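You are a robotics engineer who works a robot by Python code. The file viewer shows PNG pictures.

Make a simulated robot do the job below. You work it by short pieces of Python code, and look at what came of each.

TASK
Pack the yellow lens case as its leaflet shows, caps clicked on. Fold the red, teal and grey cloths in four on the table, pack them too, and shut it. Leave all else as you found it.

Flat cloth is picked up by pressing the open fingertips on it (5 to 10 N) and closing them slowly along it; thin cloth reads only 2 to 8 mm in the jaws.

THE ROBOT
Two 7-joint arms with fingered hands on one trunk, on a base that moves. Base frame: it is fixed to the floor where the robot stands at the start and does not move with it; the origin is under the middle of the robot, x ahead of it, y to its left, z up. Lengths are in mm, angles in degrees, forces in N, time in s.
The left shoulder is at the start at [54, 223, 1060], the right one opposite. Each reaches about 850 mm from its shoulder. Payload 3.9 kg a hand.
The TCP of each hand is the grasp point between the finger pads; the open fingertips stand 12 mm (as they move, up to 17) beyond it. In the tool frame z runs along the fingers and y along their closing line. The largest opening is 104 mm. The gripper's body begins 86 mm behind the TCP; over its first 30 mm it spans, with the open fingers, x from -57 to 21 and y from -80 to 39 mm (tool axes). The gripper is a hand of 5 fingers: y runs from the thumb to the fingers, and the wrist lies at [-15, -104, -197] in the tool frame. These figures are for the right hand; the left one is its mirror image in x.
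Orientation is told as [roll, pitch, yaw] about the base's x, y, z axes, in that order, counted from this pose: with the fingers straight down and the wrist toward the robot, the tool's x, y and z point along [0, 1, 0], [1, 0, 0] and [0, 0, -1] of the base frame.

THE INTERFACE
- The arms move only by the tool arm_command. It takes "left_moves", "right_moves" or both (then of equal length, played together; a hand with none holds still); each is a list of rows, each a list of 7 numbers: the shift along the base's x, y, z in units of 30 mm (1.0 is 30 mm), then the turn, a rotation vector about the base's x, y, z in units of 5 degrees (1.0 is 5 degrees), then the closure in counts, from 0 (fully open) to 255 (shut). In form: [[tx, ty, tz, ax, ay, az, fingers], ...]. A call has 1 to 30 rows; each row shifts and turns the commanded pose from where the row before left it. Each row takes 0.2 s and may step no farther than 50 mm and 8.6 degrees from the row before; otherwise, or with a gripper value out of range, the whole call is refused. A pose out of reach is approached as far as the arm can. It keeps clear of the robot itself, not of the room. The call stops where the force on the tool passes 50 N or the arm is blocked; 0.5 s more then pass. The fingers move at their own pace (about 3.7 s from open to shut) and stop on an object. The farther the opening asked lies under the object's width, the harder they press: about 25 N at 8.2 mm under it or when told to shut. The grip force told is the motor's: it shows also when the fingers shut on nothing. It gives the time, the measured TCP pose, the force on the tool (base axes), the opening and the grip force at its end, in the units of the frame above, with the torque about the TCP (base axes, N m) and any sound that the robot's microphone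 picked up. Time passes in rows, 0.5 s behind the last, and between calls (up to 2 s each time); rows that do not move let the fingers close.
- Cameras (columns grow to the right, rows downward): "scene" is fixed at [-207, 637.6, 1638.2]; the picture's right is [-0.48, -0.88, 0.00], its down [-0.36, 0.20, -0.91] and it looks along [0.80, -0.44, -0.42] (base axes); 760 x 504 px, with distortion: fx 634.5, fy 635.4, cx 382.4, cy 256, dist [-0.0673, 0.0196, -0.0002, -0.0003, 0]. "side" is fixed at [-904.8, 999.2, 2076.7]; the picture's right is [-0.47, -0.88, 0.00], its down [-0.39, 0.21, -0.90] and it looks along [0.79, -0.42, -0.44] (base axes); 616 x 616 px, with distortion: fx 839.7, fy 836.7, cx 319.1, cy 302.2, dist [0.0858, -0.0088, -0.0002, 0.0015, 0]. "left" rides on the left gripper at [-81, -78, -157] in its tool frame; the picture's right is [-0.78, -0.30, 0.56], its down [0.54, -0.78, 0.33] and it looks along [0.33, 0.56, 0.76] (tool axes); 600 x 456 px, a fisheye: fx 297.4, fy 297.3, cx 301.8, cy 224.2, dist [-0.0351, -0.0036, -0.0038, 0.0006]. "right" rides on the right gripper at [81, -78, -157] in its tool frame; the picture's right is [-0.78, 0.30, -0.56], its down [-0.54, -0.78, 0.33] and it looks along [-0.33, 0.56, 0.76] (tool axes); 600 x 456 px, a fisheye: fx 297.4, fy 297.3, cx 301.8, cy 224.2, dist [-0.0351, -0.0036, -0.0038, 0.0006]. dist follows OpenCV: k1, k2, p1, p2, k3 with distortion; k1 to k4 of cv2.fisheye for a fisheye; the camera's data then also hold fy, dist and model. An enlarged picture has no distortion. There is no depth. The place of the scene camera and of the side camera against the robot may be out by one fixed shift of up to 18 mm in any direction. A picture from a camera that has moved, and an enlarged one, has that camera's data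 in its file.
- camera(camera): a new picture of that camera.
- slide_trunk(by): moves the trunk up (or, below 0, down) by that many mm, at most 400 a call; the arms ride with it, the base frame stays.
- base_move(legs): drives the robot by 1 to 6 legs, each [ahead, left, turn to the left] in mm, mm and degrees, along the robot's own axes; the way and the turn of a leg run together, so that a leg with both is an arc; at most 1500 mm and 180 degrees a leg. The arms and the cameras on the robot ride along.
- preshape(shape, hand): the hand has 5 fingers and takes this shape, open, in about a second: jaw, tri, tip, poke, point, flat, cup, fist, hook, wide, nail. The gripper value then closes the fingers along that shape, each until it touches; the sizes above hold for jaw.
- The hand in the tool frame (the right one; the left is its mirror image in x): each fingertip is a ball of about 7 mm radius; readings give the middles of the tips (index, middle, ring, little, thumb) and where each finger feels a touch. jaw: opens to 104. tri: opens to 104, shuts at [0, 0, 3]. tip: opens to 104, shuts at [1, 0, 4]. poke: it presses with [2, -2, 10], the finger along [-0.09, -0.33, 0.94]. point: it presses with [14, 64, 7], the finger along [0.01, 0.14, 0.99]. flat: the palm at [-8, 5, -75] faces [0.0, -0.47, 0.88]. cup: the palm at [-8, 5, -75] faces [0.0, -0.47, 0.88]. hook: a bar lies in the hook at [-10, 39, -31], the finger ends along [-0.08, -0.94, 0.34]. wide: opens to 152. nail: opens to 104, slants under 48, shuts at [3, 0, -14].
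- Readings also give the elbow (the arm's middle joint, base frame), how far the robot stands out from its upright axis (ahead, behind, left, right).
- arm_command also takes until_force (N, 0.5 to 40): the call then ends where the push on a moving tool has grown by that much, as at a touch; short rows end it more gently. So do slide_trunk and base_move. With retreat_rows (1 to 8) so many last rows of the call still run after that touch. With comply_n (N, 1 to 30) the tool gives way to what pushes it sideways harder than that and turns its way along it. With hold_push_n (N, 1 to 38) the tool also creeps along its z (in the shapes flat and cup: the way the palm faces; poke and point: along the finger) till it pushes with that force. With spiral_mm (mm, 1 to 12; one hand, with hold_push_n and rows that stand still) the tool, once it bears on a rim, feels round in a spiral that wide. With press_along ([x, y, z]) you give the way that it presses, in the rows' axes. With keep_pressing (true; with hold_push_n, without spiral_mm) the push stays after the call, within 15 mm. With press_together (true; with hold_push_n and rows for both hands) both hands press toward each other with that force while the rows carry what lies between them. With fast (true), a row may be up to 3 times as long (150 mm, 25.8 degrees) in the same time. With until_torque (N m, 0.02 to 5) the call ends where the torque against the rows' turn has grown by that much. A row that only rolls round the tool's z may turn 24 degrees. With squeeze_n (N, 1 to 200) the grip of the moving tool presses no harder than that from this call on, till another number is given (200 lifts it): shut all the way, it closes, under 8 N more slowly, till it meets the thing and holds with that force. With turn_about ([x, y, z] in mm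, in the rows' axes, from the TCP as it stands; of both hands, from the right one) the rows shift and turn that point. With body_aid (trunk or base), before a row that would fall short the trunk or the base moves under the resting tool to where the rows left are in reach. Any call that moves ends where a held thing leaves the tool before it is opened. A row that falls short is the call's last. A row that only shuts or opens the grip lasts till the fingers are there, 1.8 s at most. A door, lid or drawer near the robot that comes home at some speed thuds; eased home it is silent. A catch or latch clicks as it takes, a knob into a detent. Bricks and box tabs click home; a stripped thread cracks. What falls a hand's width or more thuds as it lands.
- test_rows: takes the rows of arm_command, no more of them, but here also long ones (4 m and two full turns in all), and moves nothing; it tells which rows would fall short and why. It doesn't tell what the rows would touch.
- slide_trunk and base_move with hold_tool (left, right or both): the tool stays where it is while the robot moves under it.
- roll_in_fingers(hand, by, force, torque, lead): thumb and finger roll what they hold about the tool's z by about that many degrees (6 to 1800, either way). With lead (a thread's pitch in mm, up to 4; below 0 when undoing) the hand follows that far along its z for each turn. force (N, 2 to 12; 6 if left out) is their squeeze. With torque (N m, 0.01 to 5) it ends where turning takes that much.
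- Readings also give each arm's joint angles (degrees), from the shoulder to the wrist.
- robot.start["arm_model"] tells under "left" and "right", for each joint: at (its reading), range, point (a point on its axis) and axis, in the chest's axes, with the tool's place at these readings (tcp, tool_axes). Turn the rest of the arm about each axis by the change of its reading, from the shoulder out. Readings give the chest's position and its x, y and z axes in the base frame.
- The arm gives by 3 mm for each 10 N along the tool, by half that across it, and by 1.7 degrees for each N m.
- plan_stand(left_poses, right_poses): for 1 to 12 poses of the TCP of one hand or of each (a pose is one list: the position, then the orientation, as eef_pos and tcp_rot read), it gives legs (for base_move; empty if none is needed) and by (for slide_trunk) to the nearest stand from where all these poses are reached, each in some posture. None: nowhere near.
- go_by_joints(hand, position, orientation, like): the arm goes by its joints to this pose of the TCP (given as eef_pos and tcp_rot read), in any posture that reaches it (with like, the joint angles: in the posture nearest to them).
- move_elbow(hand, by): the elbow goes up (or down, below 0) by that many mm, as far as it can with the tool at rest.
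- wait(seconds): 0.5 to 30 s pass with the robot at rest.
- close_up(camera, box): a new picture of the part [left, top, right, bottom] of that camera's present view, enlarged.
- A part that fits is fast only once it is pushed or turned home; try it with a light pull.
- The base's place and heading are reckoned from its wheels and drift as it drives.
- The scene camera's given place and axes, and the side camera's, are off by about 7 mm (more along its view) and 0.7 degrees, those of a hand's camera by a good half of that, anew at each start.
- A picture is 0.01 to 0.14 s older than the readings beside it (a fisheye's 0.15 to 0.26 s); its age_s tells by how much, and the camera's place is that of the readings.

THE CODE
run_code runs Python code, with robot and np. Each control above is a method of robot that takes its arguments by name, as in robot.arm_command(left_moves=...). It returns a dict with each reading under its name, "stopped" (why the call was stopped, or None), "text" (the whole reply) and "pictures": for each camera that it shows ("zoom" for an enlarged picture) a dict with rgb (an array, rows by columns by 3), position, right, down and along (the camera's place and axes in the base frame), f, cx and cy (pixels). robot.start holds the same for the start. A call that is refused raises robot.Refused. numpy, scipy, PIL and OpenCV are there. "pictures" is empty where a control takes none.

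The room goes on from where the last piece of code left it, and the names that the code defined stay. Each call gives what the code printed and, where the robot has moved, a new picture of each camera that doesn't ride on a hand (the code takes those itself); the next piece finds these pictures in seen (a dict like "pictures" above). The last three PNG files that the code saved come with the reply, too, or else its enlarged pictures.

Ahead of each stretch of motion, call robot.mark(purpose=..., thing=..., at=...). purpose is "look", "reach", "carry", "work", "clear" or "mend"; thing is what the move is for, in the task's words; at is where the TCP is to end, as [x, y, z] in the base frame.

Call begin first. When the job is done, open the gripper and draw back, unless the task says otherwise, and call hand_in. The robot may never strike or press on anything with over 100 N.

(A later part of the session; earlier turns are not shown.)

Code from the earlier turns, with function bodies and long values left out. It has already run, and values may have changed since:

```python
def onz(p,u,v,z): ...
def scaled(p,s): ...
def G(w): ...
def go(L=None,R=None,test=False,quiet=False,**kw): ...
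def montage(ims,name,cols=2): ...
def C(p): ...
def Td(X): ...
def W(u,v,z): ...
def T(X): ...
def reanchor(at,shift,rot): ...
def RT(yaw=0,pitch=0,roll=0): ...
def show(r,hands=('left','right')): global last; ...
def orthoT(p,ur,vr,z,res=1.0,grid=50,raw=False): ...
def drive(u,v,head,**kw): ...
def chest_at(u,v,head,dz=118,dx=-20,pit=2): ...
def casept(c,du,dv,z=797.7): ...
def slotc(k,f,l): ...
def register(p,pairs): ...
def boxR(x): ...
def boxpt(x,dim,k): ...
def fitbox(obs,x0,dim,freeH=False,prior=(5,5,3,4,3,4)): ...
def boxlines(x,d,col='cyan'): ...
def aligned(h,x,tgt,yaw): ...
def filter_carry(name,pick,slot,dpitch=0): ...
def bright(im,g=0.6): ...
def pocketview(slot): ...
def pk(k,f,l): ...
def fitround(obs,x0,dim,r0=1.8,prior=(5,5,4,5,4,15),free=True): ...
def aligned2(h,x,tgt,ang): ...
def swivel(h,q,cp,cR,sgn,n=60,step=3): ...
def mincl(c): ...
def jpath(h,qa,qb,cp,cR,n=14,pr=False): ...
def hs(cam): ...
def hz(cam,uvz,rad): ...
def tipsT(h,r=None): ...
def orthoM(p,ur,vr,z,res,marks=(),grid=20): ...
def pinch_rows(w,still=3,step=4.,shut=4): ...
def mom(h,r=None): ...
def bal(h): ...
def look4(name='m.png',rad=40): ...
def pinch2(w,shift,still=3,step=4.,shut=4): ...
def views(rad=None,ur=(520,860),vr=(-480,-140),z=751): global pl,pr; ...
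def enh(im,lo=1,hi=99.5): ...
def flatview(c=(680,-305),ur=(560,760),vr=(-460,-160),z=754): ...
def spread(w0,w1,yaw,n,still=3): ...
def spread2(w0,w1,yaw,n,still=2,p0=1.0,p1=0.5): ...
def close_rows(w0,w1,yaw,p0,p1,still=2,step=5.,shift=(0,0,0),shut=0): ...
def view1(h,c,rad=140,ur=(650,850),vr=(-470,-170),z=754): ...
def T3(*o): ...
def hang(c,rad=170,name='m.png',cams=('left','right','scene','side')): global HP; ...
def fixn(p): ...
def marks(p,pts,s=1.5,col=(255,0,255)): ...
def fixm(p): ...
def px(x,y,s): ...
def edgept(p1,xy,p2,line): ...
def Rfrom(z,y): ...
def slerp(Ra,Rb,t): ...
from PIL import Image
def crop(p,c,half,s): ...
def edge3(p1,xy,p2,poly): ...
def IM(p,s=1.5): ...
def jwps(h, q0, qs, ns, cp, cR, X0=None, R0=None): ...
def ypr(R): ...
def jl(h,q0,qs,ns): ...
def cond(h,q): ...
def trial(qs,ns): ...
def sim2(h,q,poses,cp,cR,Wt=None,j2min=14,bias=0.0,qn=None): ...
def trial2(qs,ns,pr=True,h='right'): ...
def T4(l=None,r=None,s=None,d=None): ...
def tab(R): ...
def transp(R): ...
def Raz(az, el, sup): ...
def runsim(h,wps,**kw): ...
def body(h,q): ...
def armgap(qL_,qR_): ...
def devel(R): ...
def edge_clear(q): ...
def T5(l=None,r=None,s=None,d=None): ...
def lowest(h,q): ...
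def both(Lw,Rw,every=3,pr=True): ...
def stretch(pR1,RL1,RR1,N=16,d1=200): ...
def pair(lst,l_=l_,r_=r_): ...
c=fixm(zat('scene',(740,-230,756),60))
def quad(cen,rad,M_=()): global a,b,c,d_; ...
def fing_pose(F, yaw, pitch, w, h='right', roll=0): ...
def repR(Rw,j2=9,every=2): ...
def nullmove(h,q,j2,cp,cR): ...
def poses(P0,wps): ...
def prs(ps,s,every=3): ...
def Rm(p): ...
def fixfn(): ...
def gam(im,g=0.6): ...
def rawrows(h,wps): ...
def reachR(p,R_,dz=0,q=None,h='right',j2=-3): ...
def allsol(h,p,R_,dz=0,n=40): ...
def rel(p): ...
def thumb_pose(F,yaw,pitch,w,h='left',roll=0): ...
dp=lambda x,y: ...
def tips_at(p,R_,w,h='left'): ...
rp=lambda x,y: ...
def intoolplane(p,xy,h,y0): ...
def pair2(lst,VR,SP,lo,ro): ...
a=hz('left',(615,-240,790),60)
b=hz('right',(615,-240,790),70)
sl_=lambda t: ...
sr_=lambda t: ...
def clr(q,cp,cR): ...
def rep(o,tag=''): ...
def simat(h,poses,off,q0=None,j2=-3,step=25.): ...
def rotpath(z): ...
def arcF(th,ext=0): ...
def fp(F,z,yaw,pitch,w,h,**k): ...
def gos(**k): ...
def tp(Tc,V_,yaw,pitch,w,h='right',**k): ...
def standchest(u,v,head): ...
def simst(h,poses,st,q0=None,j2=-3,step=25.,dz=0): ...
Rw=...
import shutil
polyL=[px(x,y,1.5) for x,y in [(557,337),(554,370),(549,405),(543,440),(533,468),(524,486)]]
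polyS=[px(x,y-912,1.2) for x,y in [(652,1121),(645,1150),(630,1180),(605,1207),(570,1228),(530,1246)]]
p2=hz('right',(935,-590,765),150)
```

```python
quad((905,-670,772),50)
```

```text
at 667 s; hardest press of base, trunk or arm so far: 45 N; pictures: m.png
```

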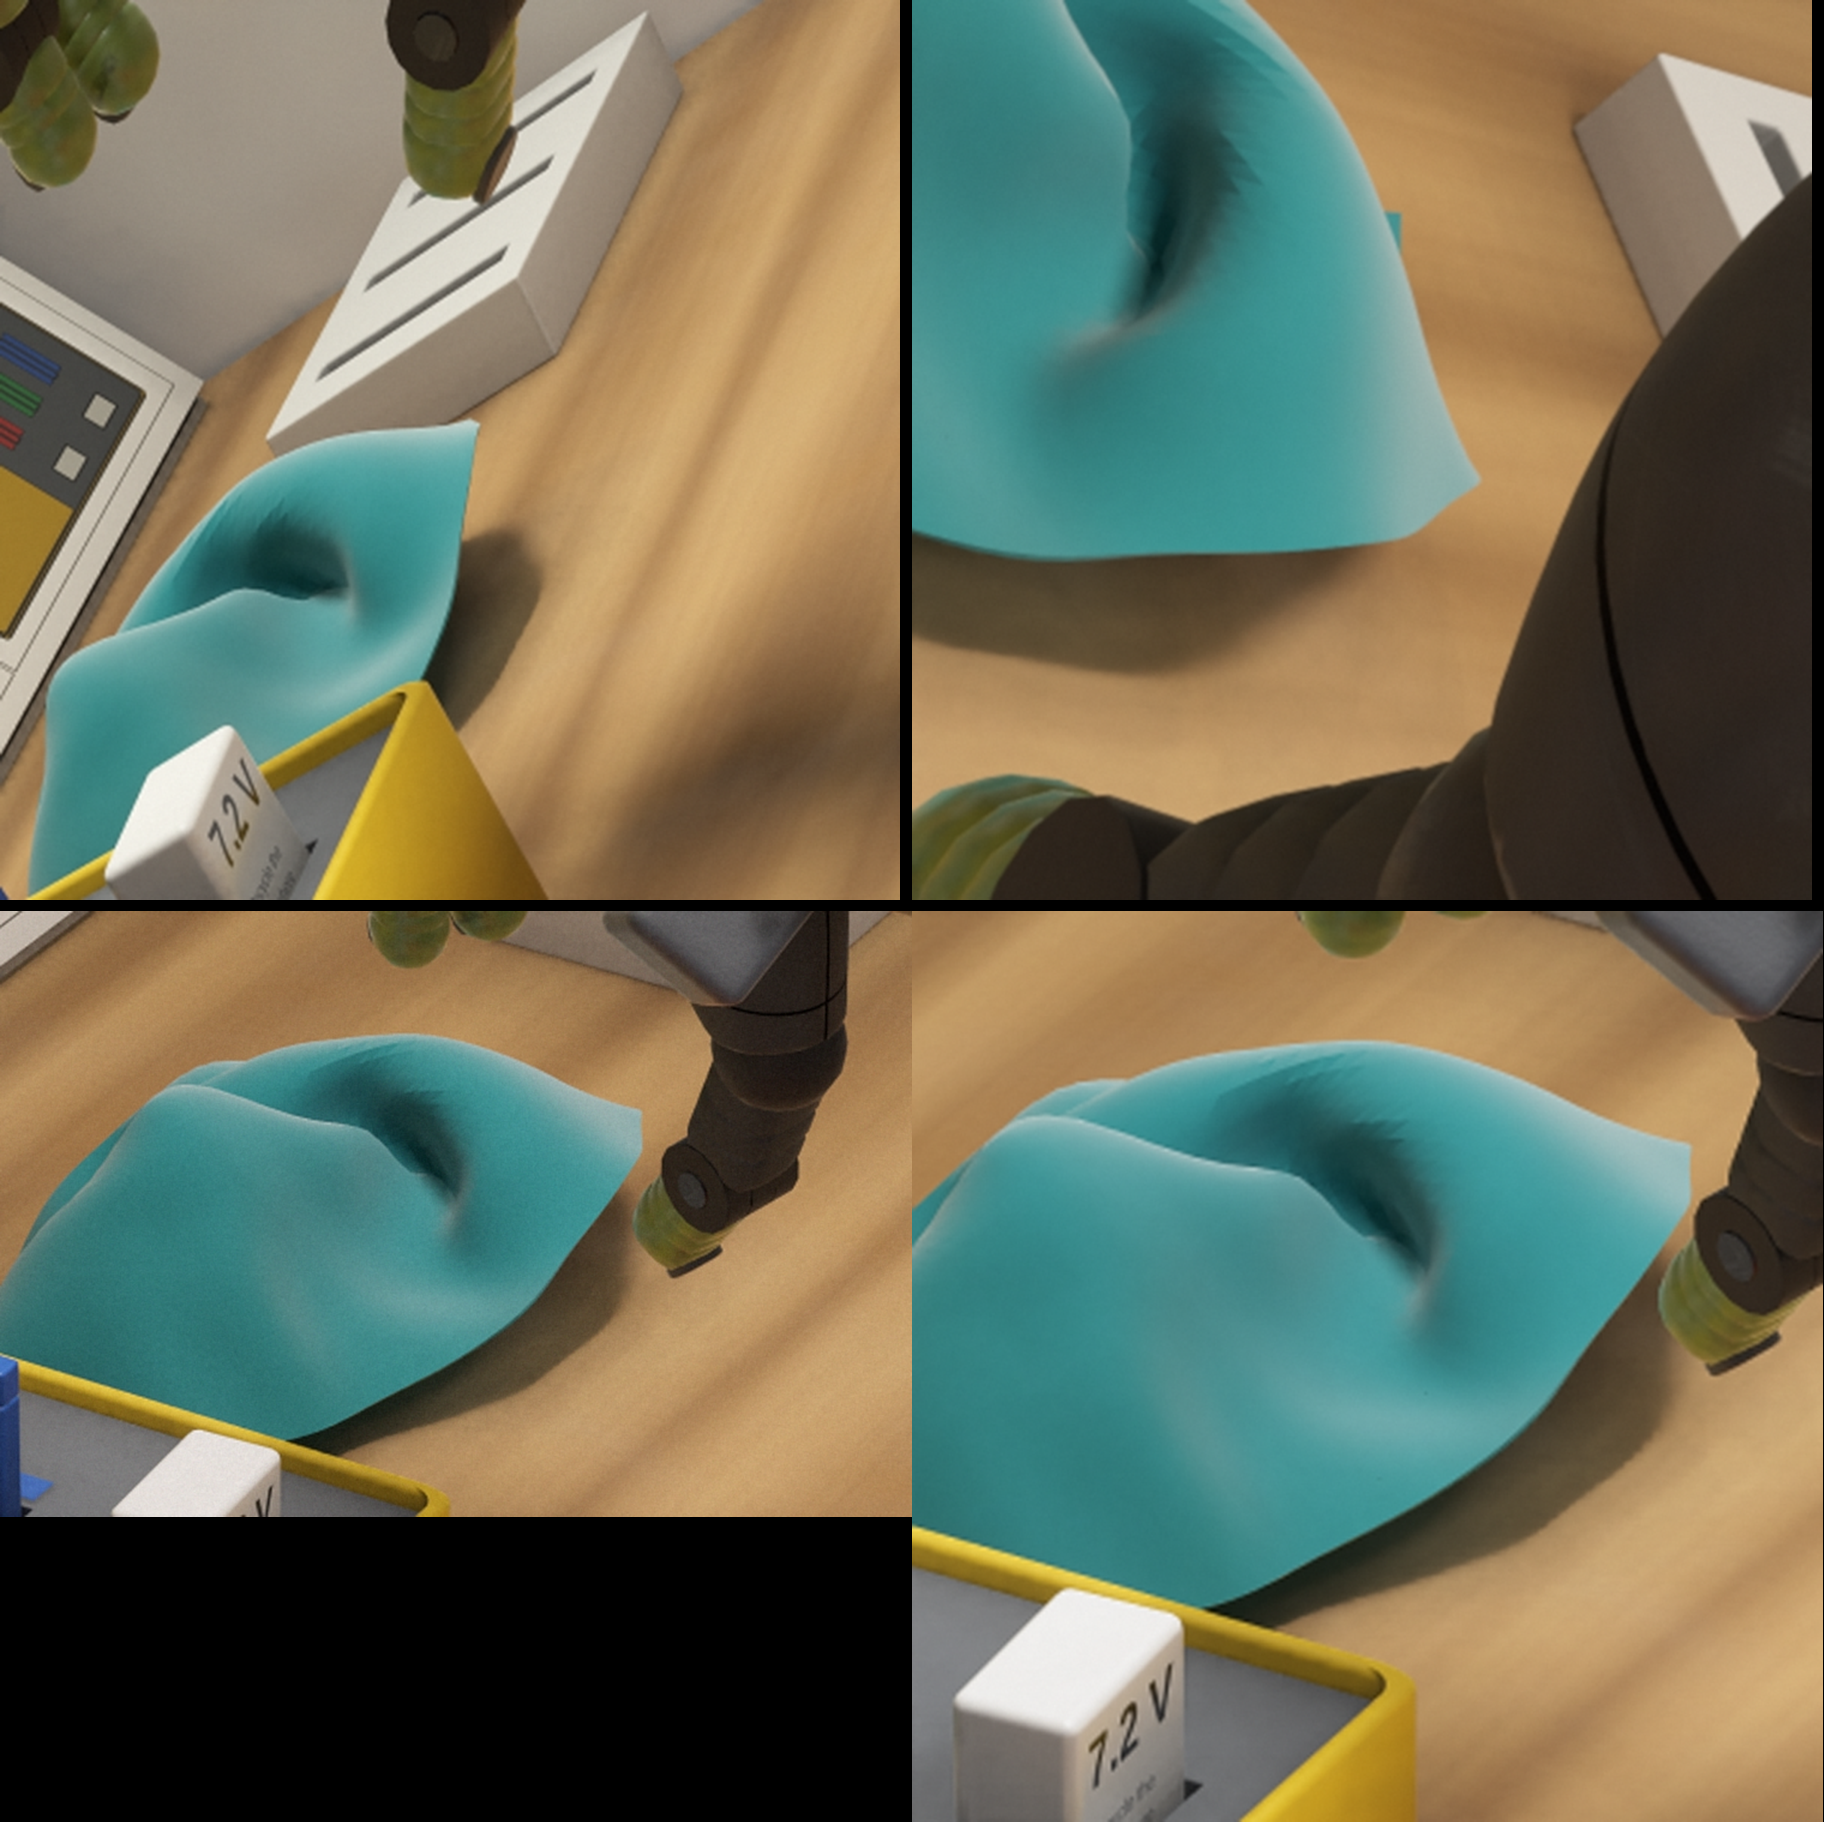

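```python
def tp3(Tc,yaw,pitch,w,h='right',**k):
    p_,R_=thumb_pose(Tc,yaw,pitch,w,h); return dict(p=p_,R=R_,g=G(w),**k)
yg=-26
Rw=[tp3((835,-598,800),yg,-36,56,n=5),tp3((858,-612,764),yg,-42,54,n=3),tp3((895,-629,764),yg,-42,52,n=4)]
Rc=[tp3((896,-629,771),yg,-42,26,n=5),tp3((896,-629,776),yg,-42,2,n=5)]
Rd=[dict(p=(820,-622,778),R=RT(yg,-42,0),n=5),dict(p=(720,-570,776),R=RT(yg+4,-42,0),n=6),dict(p=(630,-420,776),R=RT(yg+10,-42,0),n=8)]
_=repR(Rw+Rc+Rd,j2=-3,every=3)
t=go(R=Rw+[dict(w,n=1) for w in Rc]+[dict(w,n=4) for w in Rd],test=True)
```

```text
2 [ 845 -574  848] q [ 20  31  -3  85 -10 -44  44] elb [ 365 -517  918] shelf 58 err 0.00 gap 326
5 [ 866 -614  812] q [ 22  27   1  70 -24 -26  51] elb [ 376 -496  911] shelf 73 err 0.00 gap 326
8 [ 888 -626  789] q [ 28  19  13  55 -43 -11  56] elb [ 407 -457  910] shelf 91 err 0.00 gap 326
11 [ 915 -639  788] q [ 37  16  23  42 -55  -3  55] elb [ 450 -441  935] shelf 105 err 0.00 gap 326
14 [ 911 -636  787] q [ 35  17  21  44 -53  -4  55] elb [ 443 -444  929] shelf 102 err 0.00 gap 326
17 [ 906 -634  786] q [ 34  17  19  47 -51  -5  56] elb [ 435 -445  924] shelf 101 err 0.00 gap 326
20 [ 901 -632  784] q [ 32  17  18  48 -50  -6  56] elb [ 429 -446  920] shelf 99 err 0.00 gap 326
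23 [ 868 -627  781] q [ 23  20  12  60 -42 -12  57] elb [ 386 -462  900] shelf 83 err 0.00 gap 326
26 [ 820 -622  778] q [ 12  21  11  73 -37 -16  57] elb [ 332 -473  884] shelf 69 err 0.00 gap 326
29 [ 770 -596  777] q [  1  21  11  86 -35 -19  57] elb [ 274 -475  874] shelf 73 err 0.00 gap 326
32 [ 720 -570  776] q [ -8  19  13  96 -35 -19  57] elb [ 220 -468  872] shelf 85 err 0.00 gap 326
35 [ 686 -514  776] q [-15  13  11 105 -39 -20  56] elb [ 182 -436  868] shelf 133 err 0.00 gap 326
38 [ 652 -458  776] q [-20   5   9 112 -45 -19  54] elb [ 146 -395  870] shelf 180 err 0.00 gap 326
40 [ 630 -420  776] q [-24  -1   7 115 -50 -17  54] elb [ 123 -363  877] shelf 212 err 0.00 gap 320
26 rows: every row is in reach
right fingertips at the last pose, as now bent (base frame): [[788.0, -19.0, 797.0], [793.0, -36.0, 798.0], [727.0, -71.0, 813.0], [726.0, -83.0, 817.0], [737.0, -42.0, 749.0]]
at 667 s; hardest press of base, trunk or arm so far: 45 N; pictures: scene, side
```

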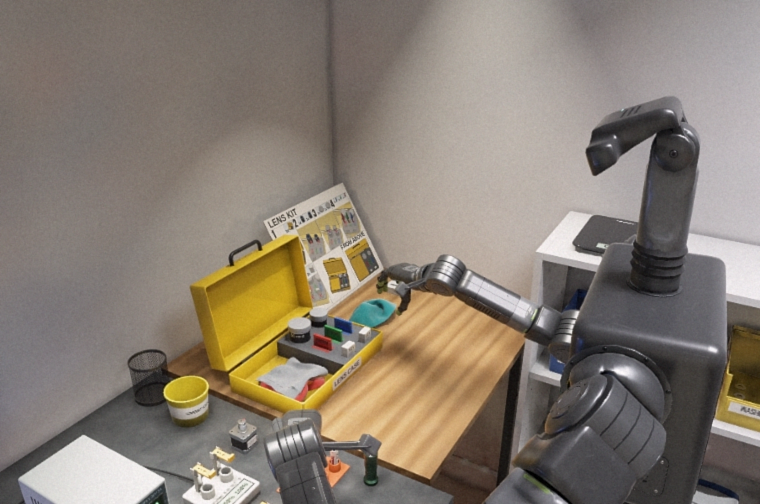

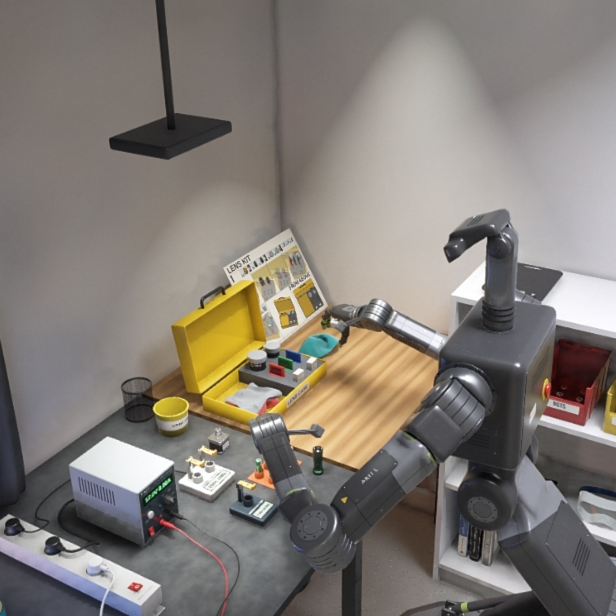

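```python
yg=-20
Rw=[tp3((830,-600,800),yg-2,-36,56,n=5),tp3((852,-616,764),yg,-42,54,n=3)]
_=repR(Rw,j2=-3,every=3)
robot.mark(purpose='reach',thing='teal cloth',at=[float(x) for x in W(915,-638,788)])
r=gos(R=Rw)
quad((905,-630,770),90)
```

```text
2 [ 843 -574  848] q [ 19  33  -3  85  -7 -42  42] elb [ 359 -525  920] shelf 50 err 0.00 gap 326
5 [ 861 -615  812] q [ 20  30   0  70 -15 -22  45] elb [ 366 -513  916] shelf 55 err 0.00 gap 326
7 [ 874 -624  789] q [ 23  25   6  59 -24  -9  46] elb [ 382 -488  910] shelf 62 err 0.00 gap 326
t 669.5 stopped: 
R UVz [ 873.6 -624.3  789.3] ypr [-20.  -41.6   0.3] F [0.1 0.4 1. ] w 53.5 gf 0.1 elb [ 381. -492.  912.] q [ 22.  26.   6.  60. -22.  -9.  45.]
  > hardest press of base, trunk or arm so far: 45 N
  > stops so far: 1
at 669 s; hardest press of base, trunk or arm so far: 45 N; pictures: scene, side, m.png
```

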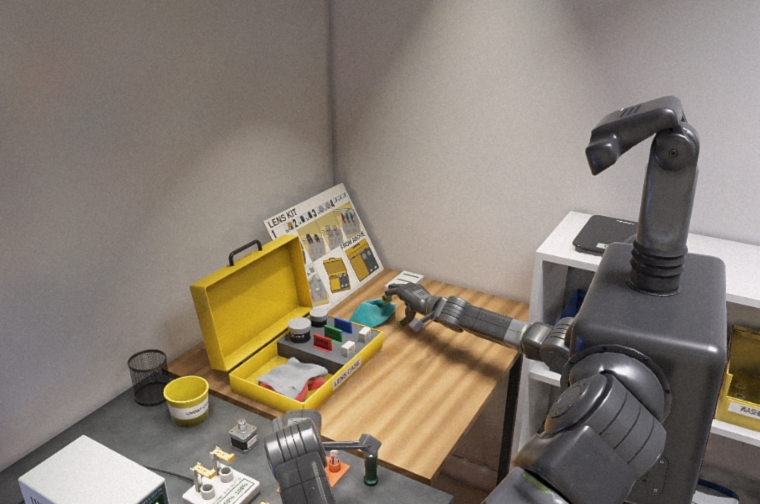

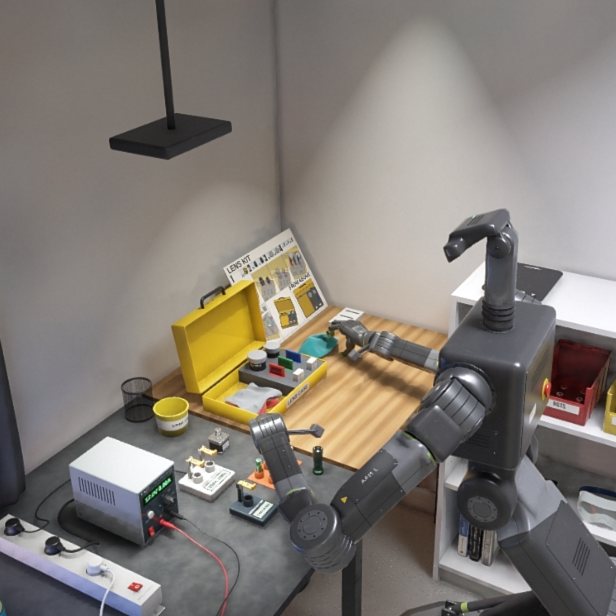

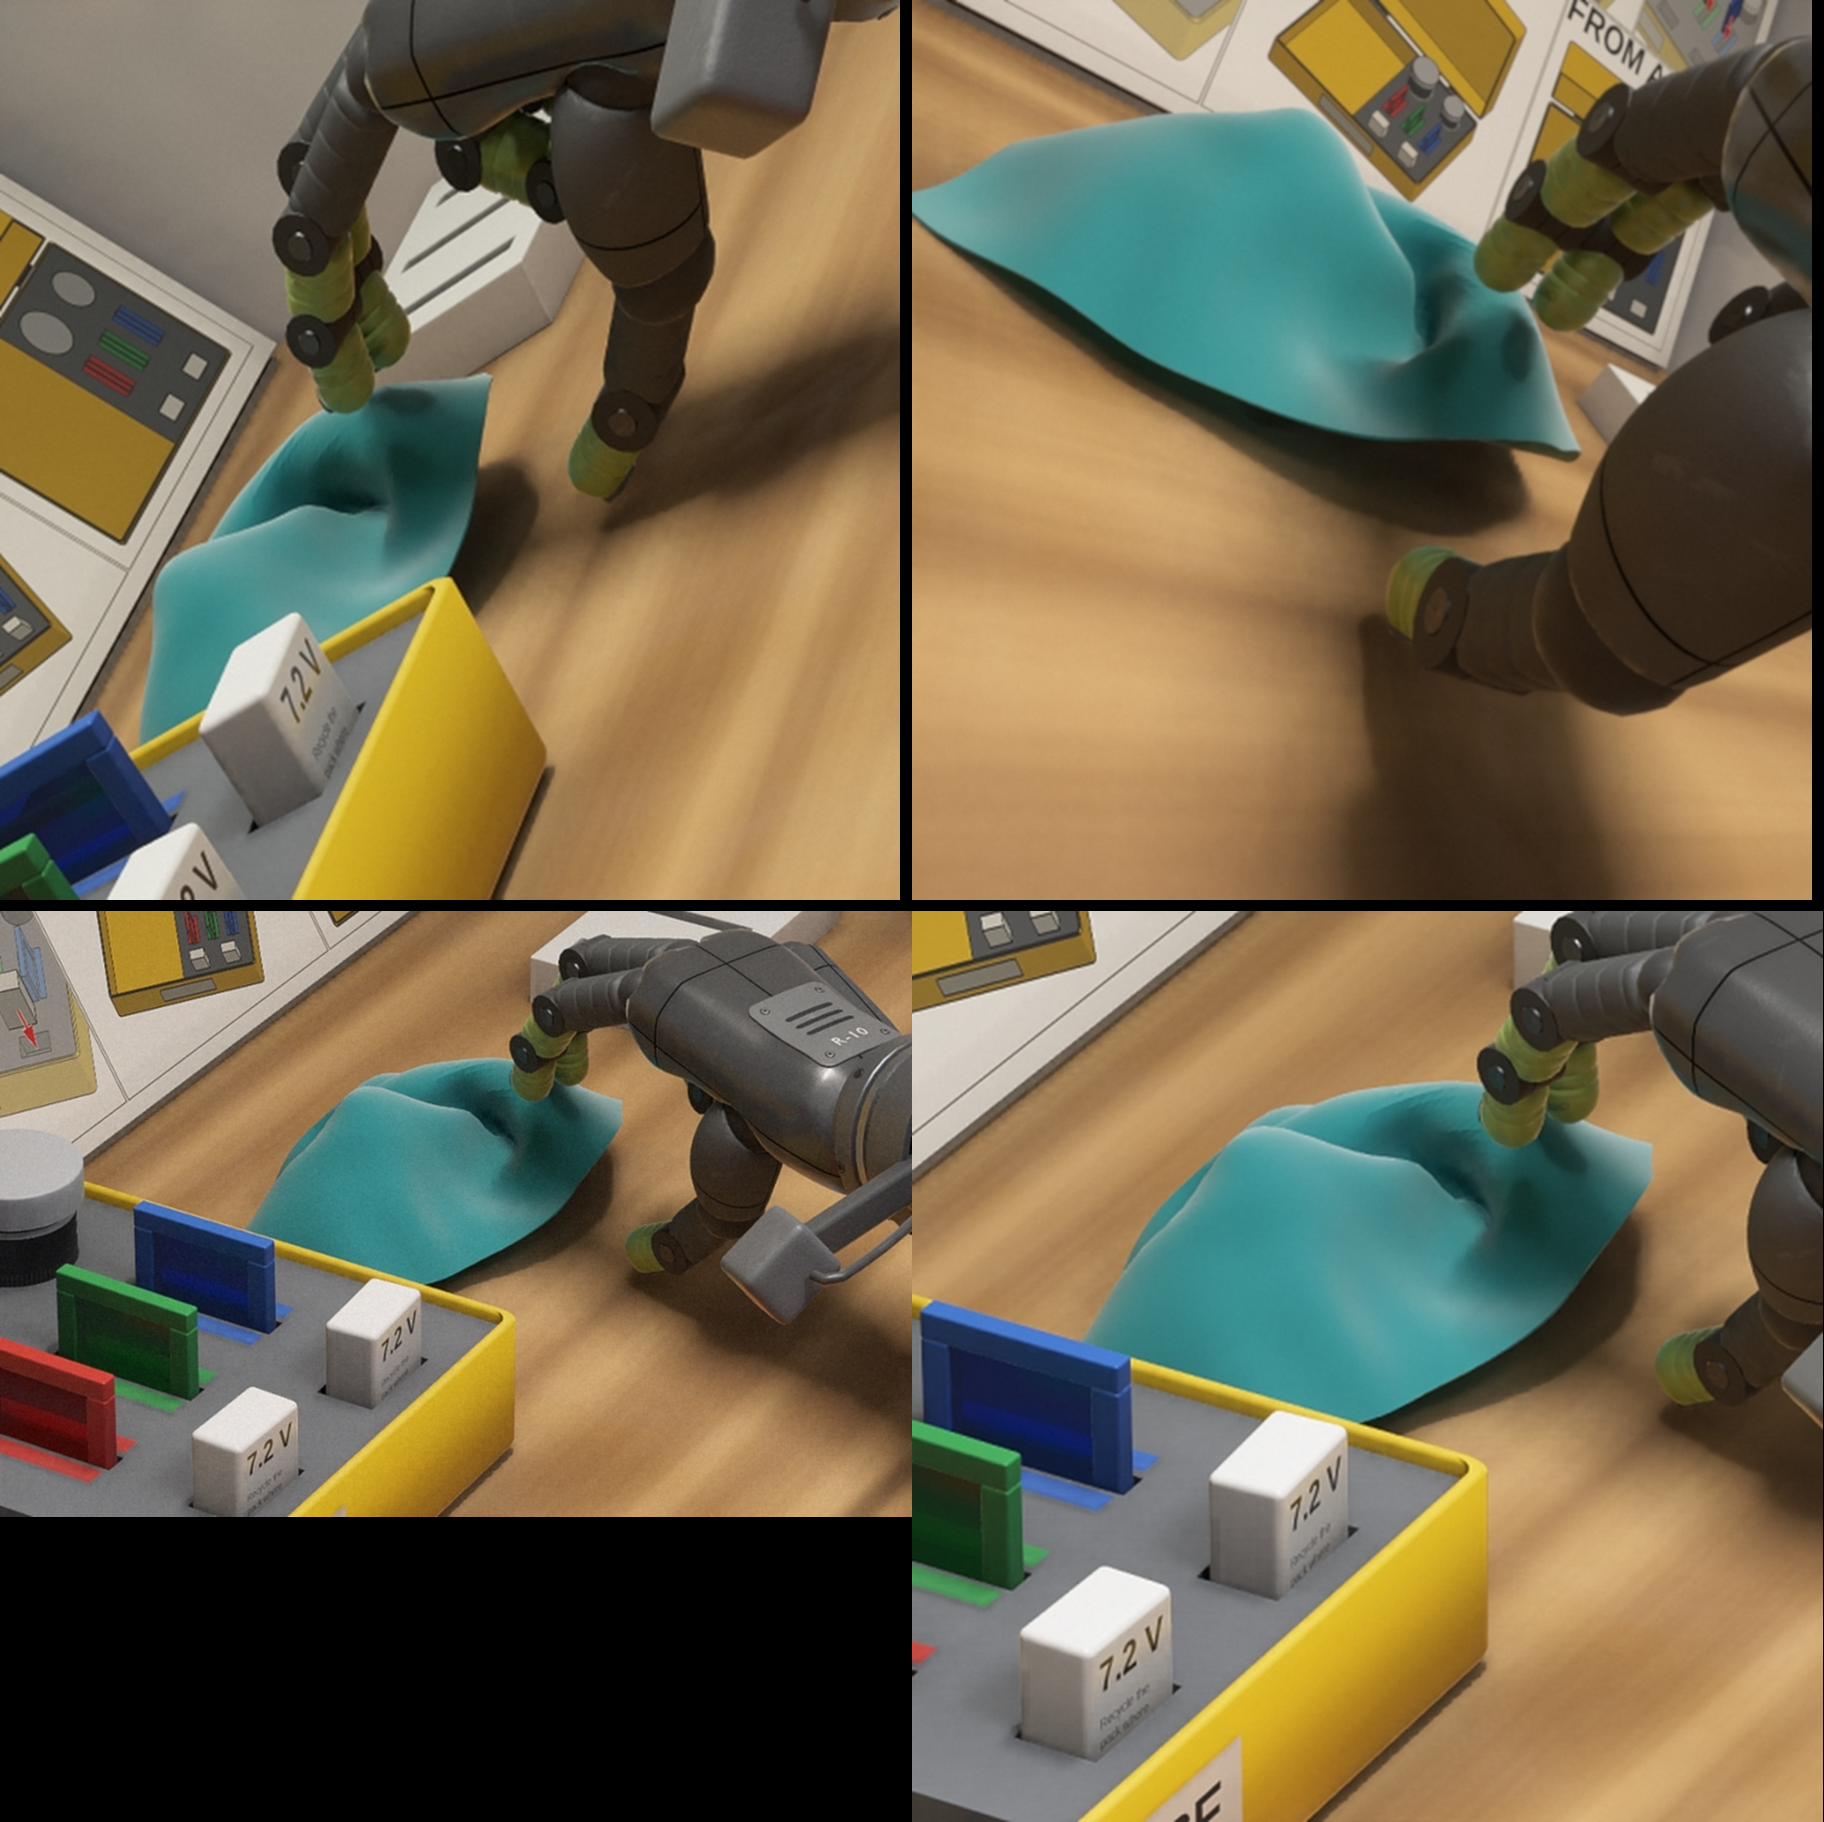

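```python
polyL=[px(x,y,1.5) for x,y in [(491,377),(487,410),(481,450),(474,495),(465,535),(452,570)]]
for q_ in [(1560,452),(1520,444),(1480,440),(1440,440),(1400,440),(1350,436),(1300,424)]:
    print(q_,edge3(b,px(q_[0]-912,q_[1],1.5),a,polyL))
print('tip',T5(l=(491,377),r=(1579,455)))
p3=hz('right',(935,-530,755),45); IM(p3) if False else None
im=scaled(p3,1.5)['rgb']; Image.fromarray(im).save('o.png')
print(tipsT('right')[[0,1,4]])
```

```text
(1560, 452) (array([ 893.2, -670. ,  779.3]), 0.0)
(1520, 444) (array([ 887.1, -650.3,  780.9]), 0.0)
(1480, 440) (array([ 885.2, -637.8,  779.4]), 0.0)
(1440, 440) (array([ 886.2, -629.6,  775.7]), 0.0)
(1400, 440) (array([ 888. , -622.4,  771.6]), 0.0)
(1350, 436) (array([ 891.3, -614. ,  766.8]), 0.0)
(1300, 424) (array([ 888.4, -599.8,  767.9]), 0.2)
tip (array([ 898.4, -682.8,  777.2]), [0.4, 0.4])
[[ 902.6 -626.3  808.8]
 [ 896.8 -642.3  808.5]
 [ 851.2 -615.5  763.8]]
at 669 s; hardest press of base, trunk or arm so far: 45 N; pictures: o.png
```

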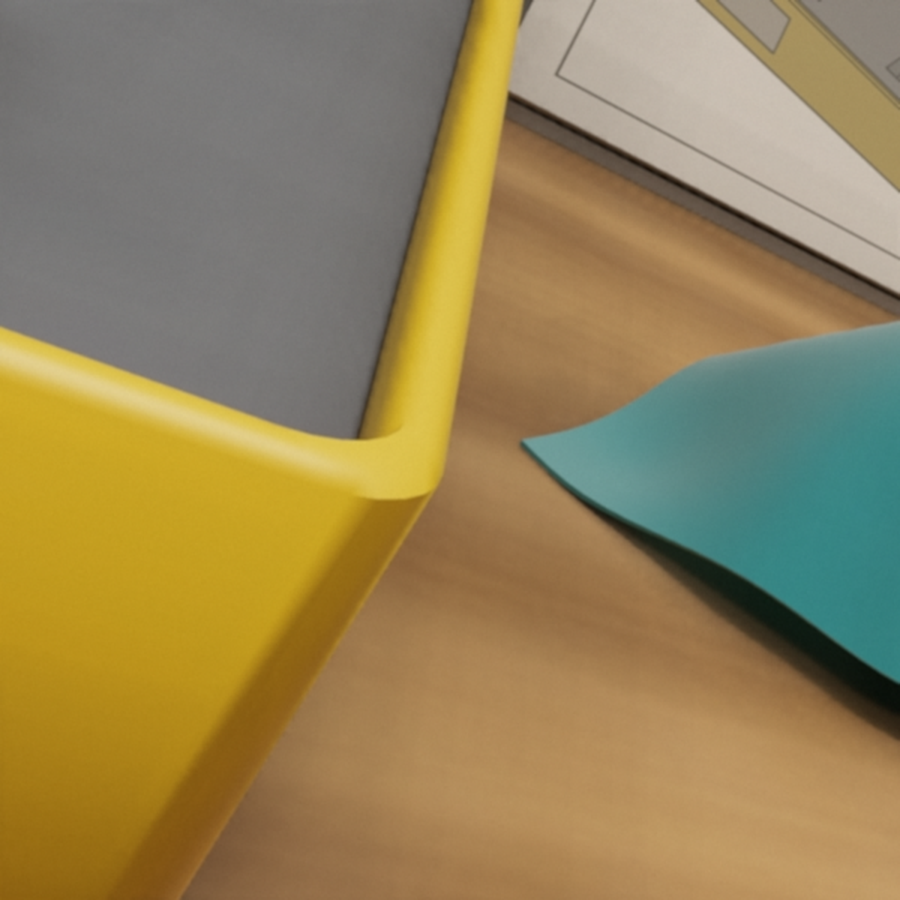

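```python
Rw=[tp3((868,-631,760.5),yg,-44,52,n=2),tp3((901,-643,760.5),yg,-44,50,n=4)]
Rc=[tp3((902,-643,767),yg,-44,25,n=5),tp3((902,-643,774),yg,-44,2,n=5)]; Rc[-1]['g']=255
robot.mark(purpose='reach',thing='teal cloth',at=[float(x) for x in W(*Rc[-1]['p'])])
r=gos(R=Rw+Rc+[dict(n=1,g=255)],squeeze_n=10)
print(tipsT('right')[[0,1,4]])
quad((915,-625,770),110)
```

```text
t 673.3 stopped: 
R UVz [ 905.5 -644.7  781.8] ypr [-20.  -43.9   0.1] F [-0.2  0.2  0.9] w 6.6 gf 9.6 elb [ 431. -472.  933.] q [ 33.  22.  14.  42. -29.   3.  40.]
  > hardest press of base, trunk or arm so far: 45 N
  > stops so far: 1
[[ 915.7 -640.1  786. ]
 [ 911.3 -656.   785.7]
 [ 903.7 -643.1  778.1]]
at 674 s; hardest press of base, trunk or arm so far: 45 N; pictures: scene, side, m.png
```

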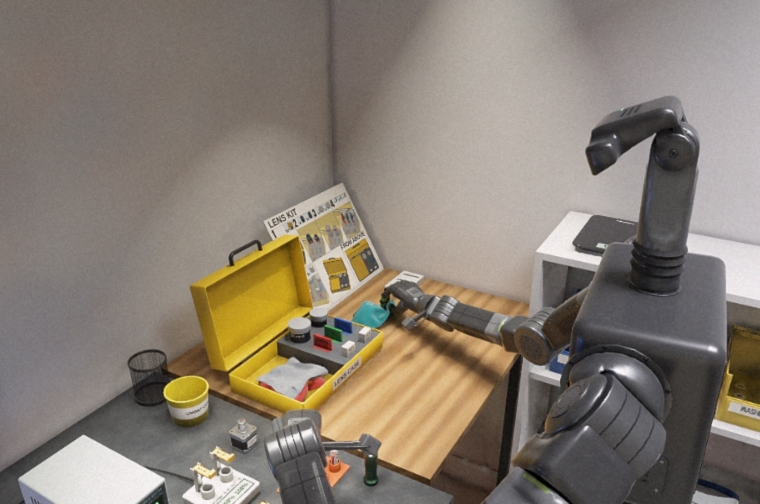

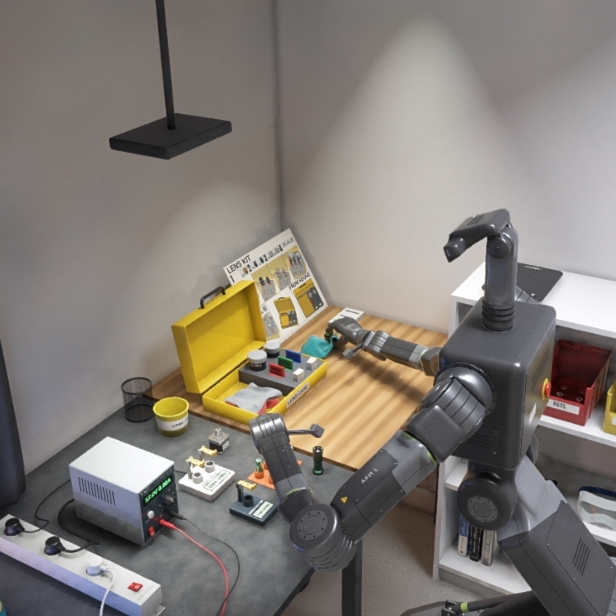

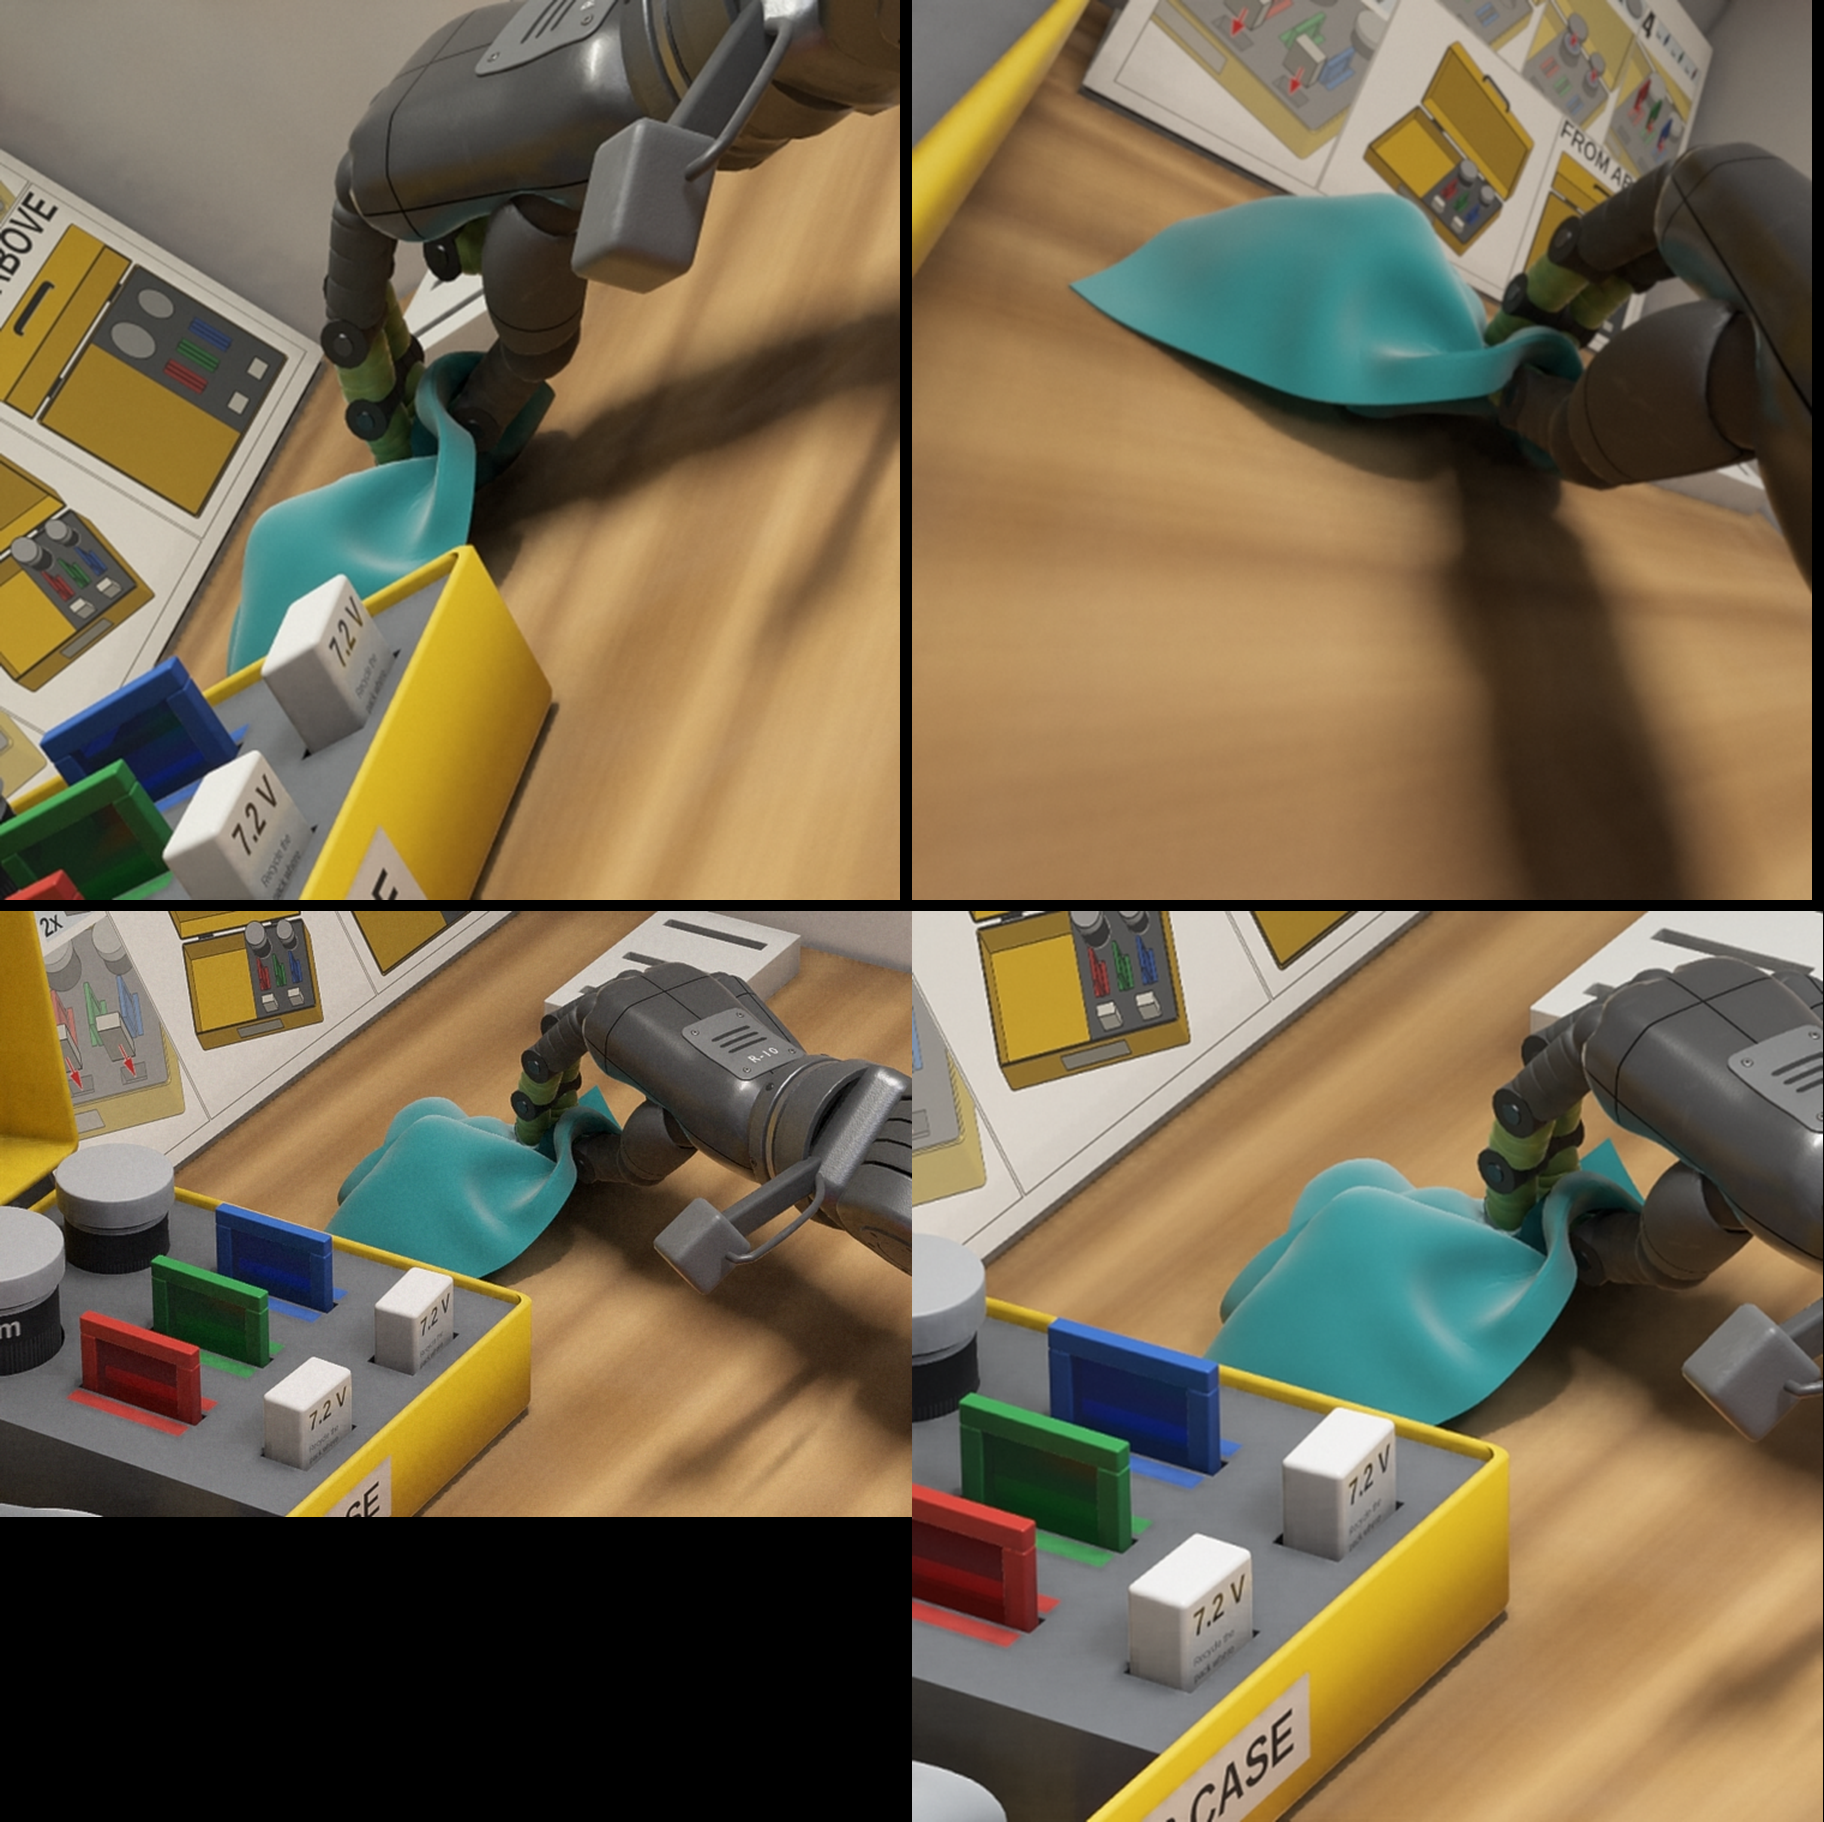

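```python
Rd=[dict(p=(830,-645,780),R=RT(-17,-44,0),n=5),dict(p=(760,-625,779),R=RT(-13,-44,0),n=4),dict(p=(715,-560,779),R=RT(-6,-44,0),n=5)]
_=repR(Rd,j2=-3,every=2)
```

```text
1 [ 875 -645  781] q [ 25  25  10  52 -25   0  44] elb [ 391 -489  916] shelf 49 err 0.00 gap 326
3 [ 845 -645  780] q [ 17  28   8  61 -22  -2  47] elb [ 355 -505  907] shelf 30 err 0.00 gap 326
5 [ 812 -640  780] q [  9  30   8  69 -20  -3  49] elb [ 316 -518  902] shelf 16 err 0.00 gap 326
7 [ 778 -630  779] q [  1  31  10  77 -19  -4  50] elb [ 277 -526  900] shelf 8 err 0.00 gap 326
9 [ 751 -612  779] q [ -5  31  11  84 -18  -4  50] elb [ 247 -528  900] shelf 10 err 0.00 gap 326
11 [ 733 -586  779] q [ -9  30  11  89 -18  -4  50] elb [ 225 -527  900] shelf 22 err 0.00 gap 326
13 [ 715 -560  779] q [-13  30  10  93 -18  -3  50] elb [ 205 -525  901] shelf 37 err 0.00 gap 326
at 674 s; hardest press of base, trunk or arm so far: 45 N; pictures: none, as the robot has not moved
```

```python
Rd=[dict(p=(830,-642,780),R=RT(-24,-44,0),n=5),dict(p=(760,-615,779),R=RT(-23,-44,0),n=4),dict(p=(715,-550,779),R=RT(-14,-44,0),n=5)]
s=repR(Rd,j2=-3,every=2)
assert min(edge_clear(x[0]) for x in s)>35
robot.mark(purpose='carry',thing='teal cloth',at=[float(x) for x in W(560,-400,778)])
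r=gos(R=Rd)
quad((760,-540,770),150)
p2=hz('right',(760,-540,765),200)
montage([orthoM(p_,(660,920),(-700,-400),758,0.4) for p_ in (p2,c)],'o.png')
```

```text
1 [ 875 -643  781] q [ 25  22  15  53 -28  -2  41] elb [ 395 -472  909] shelf 63 err 0.00 gap 326
3 [ 845 -642  780] q [ 19  21  16  63 -27  -6  41] elb [ 363 -469  893] shelf 57 err 0.00 gap 326
5 [ 812 -635  780] q [ 12  20  17  72 -26  -9  42] elb [ 327 -467  881] shelf 53 err 0.00 gap 326
7 [ 778 -622  779] q [  4  19  18  81 -25 -11  43] elb [ 288 -464  872] shelf 51 err 0.00 gap 326
9 [ 751 -602  779] q [ -2  18  17  88 -24 -12  43] elb [ 255 -463  870] shelf 55 err 0.00 gap 326
11 [ 733 -576  779] q [ -7  19  16  93 -23 -11  43] elb [ 230 -467  871] shelf 64 err 0.00 gap 326
13 [ 715 -550  779] q [-11  19  14  97 -22 -10  43] elb [ 207 -470  875] shelf 77 err 0.00 gap 326
t 677.0 stopped: 
R UVz [ 714.7 -550.2  780.3] ypr [-14.1 -43.9   0.1] F [-0.2  0.   1.1] w 4.9 gf 10.1 elb [ 207. -473.  877.] q [-11.  20.  14.  97. -23. -11.  45.]
  > hardest press of base, trunk or arm so far: 45 N
  > stops so far: 1
at 677 s; hardest press of base, trunk or arm so far: 45 N; pictures: scene, side, m.png, o.png
```

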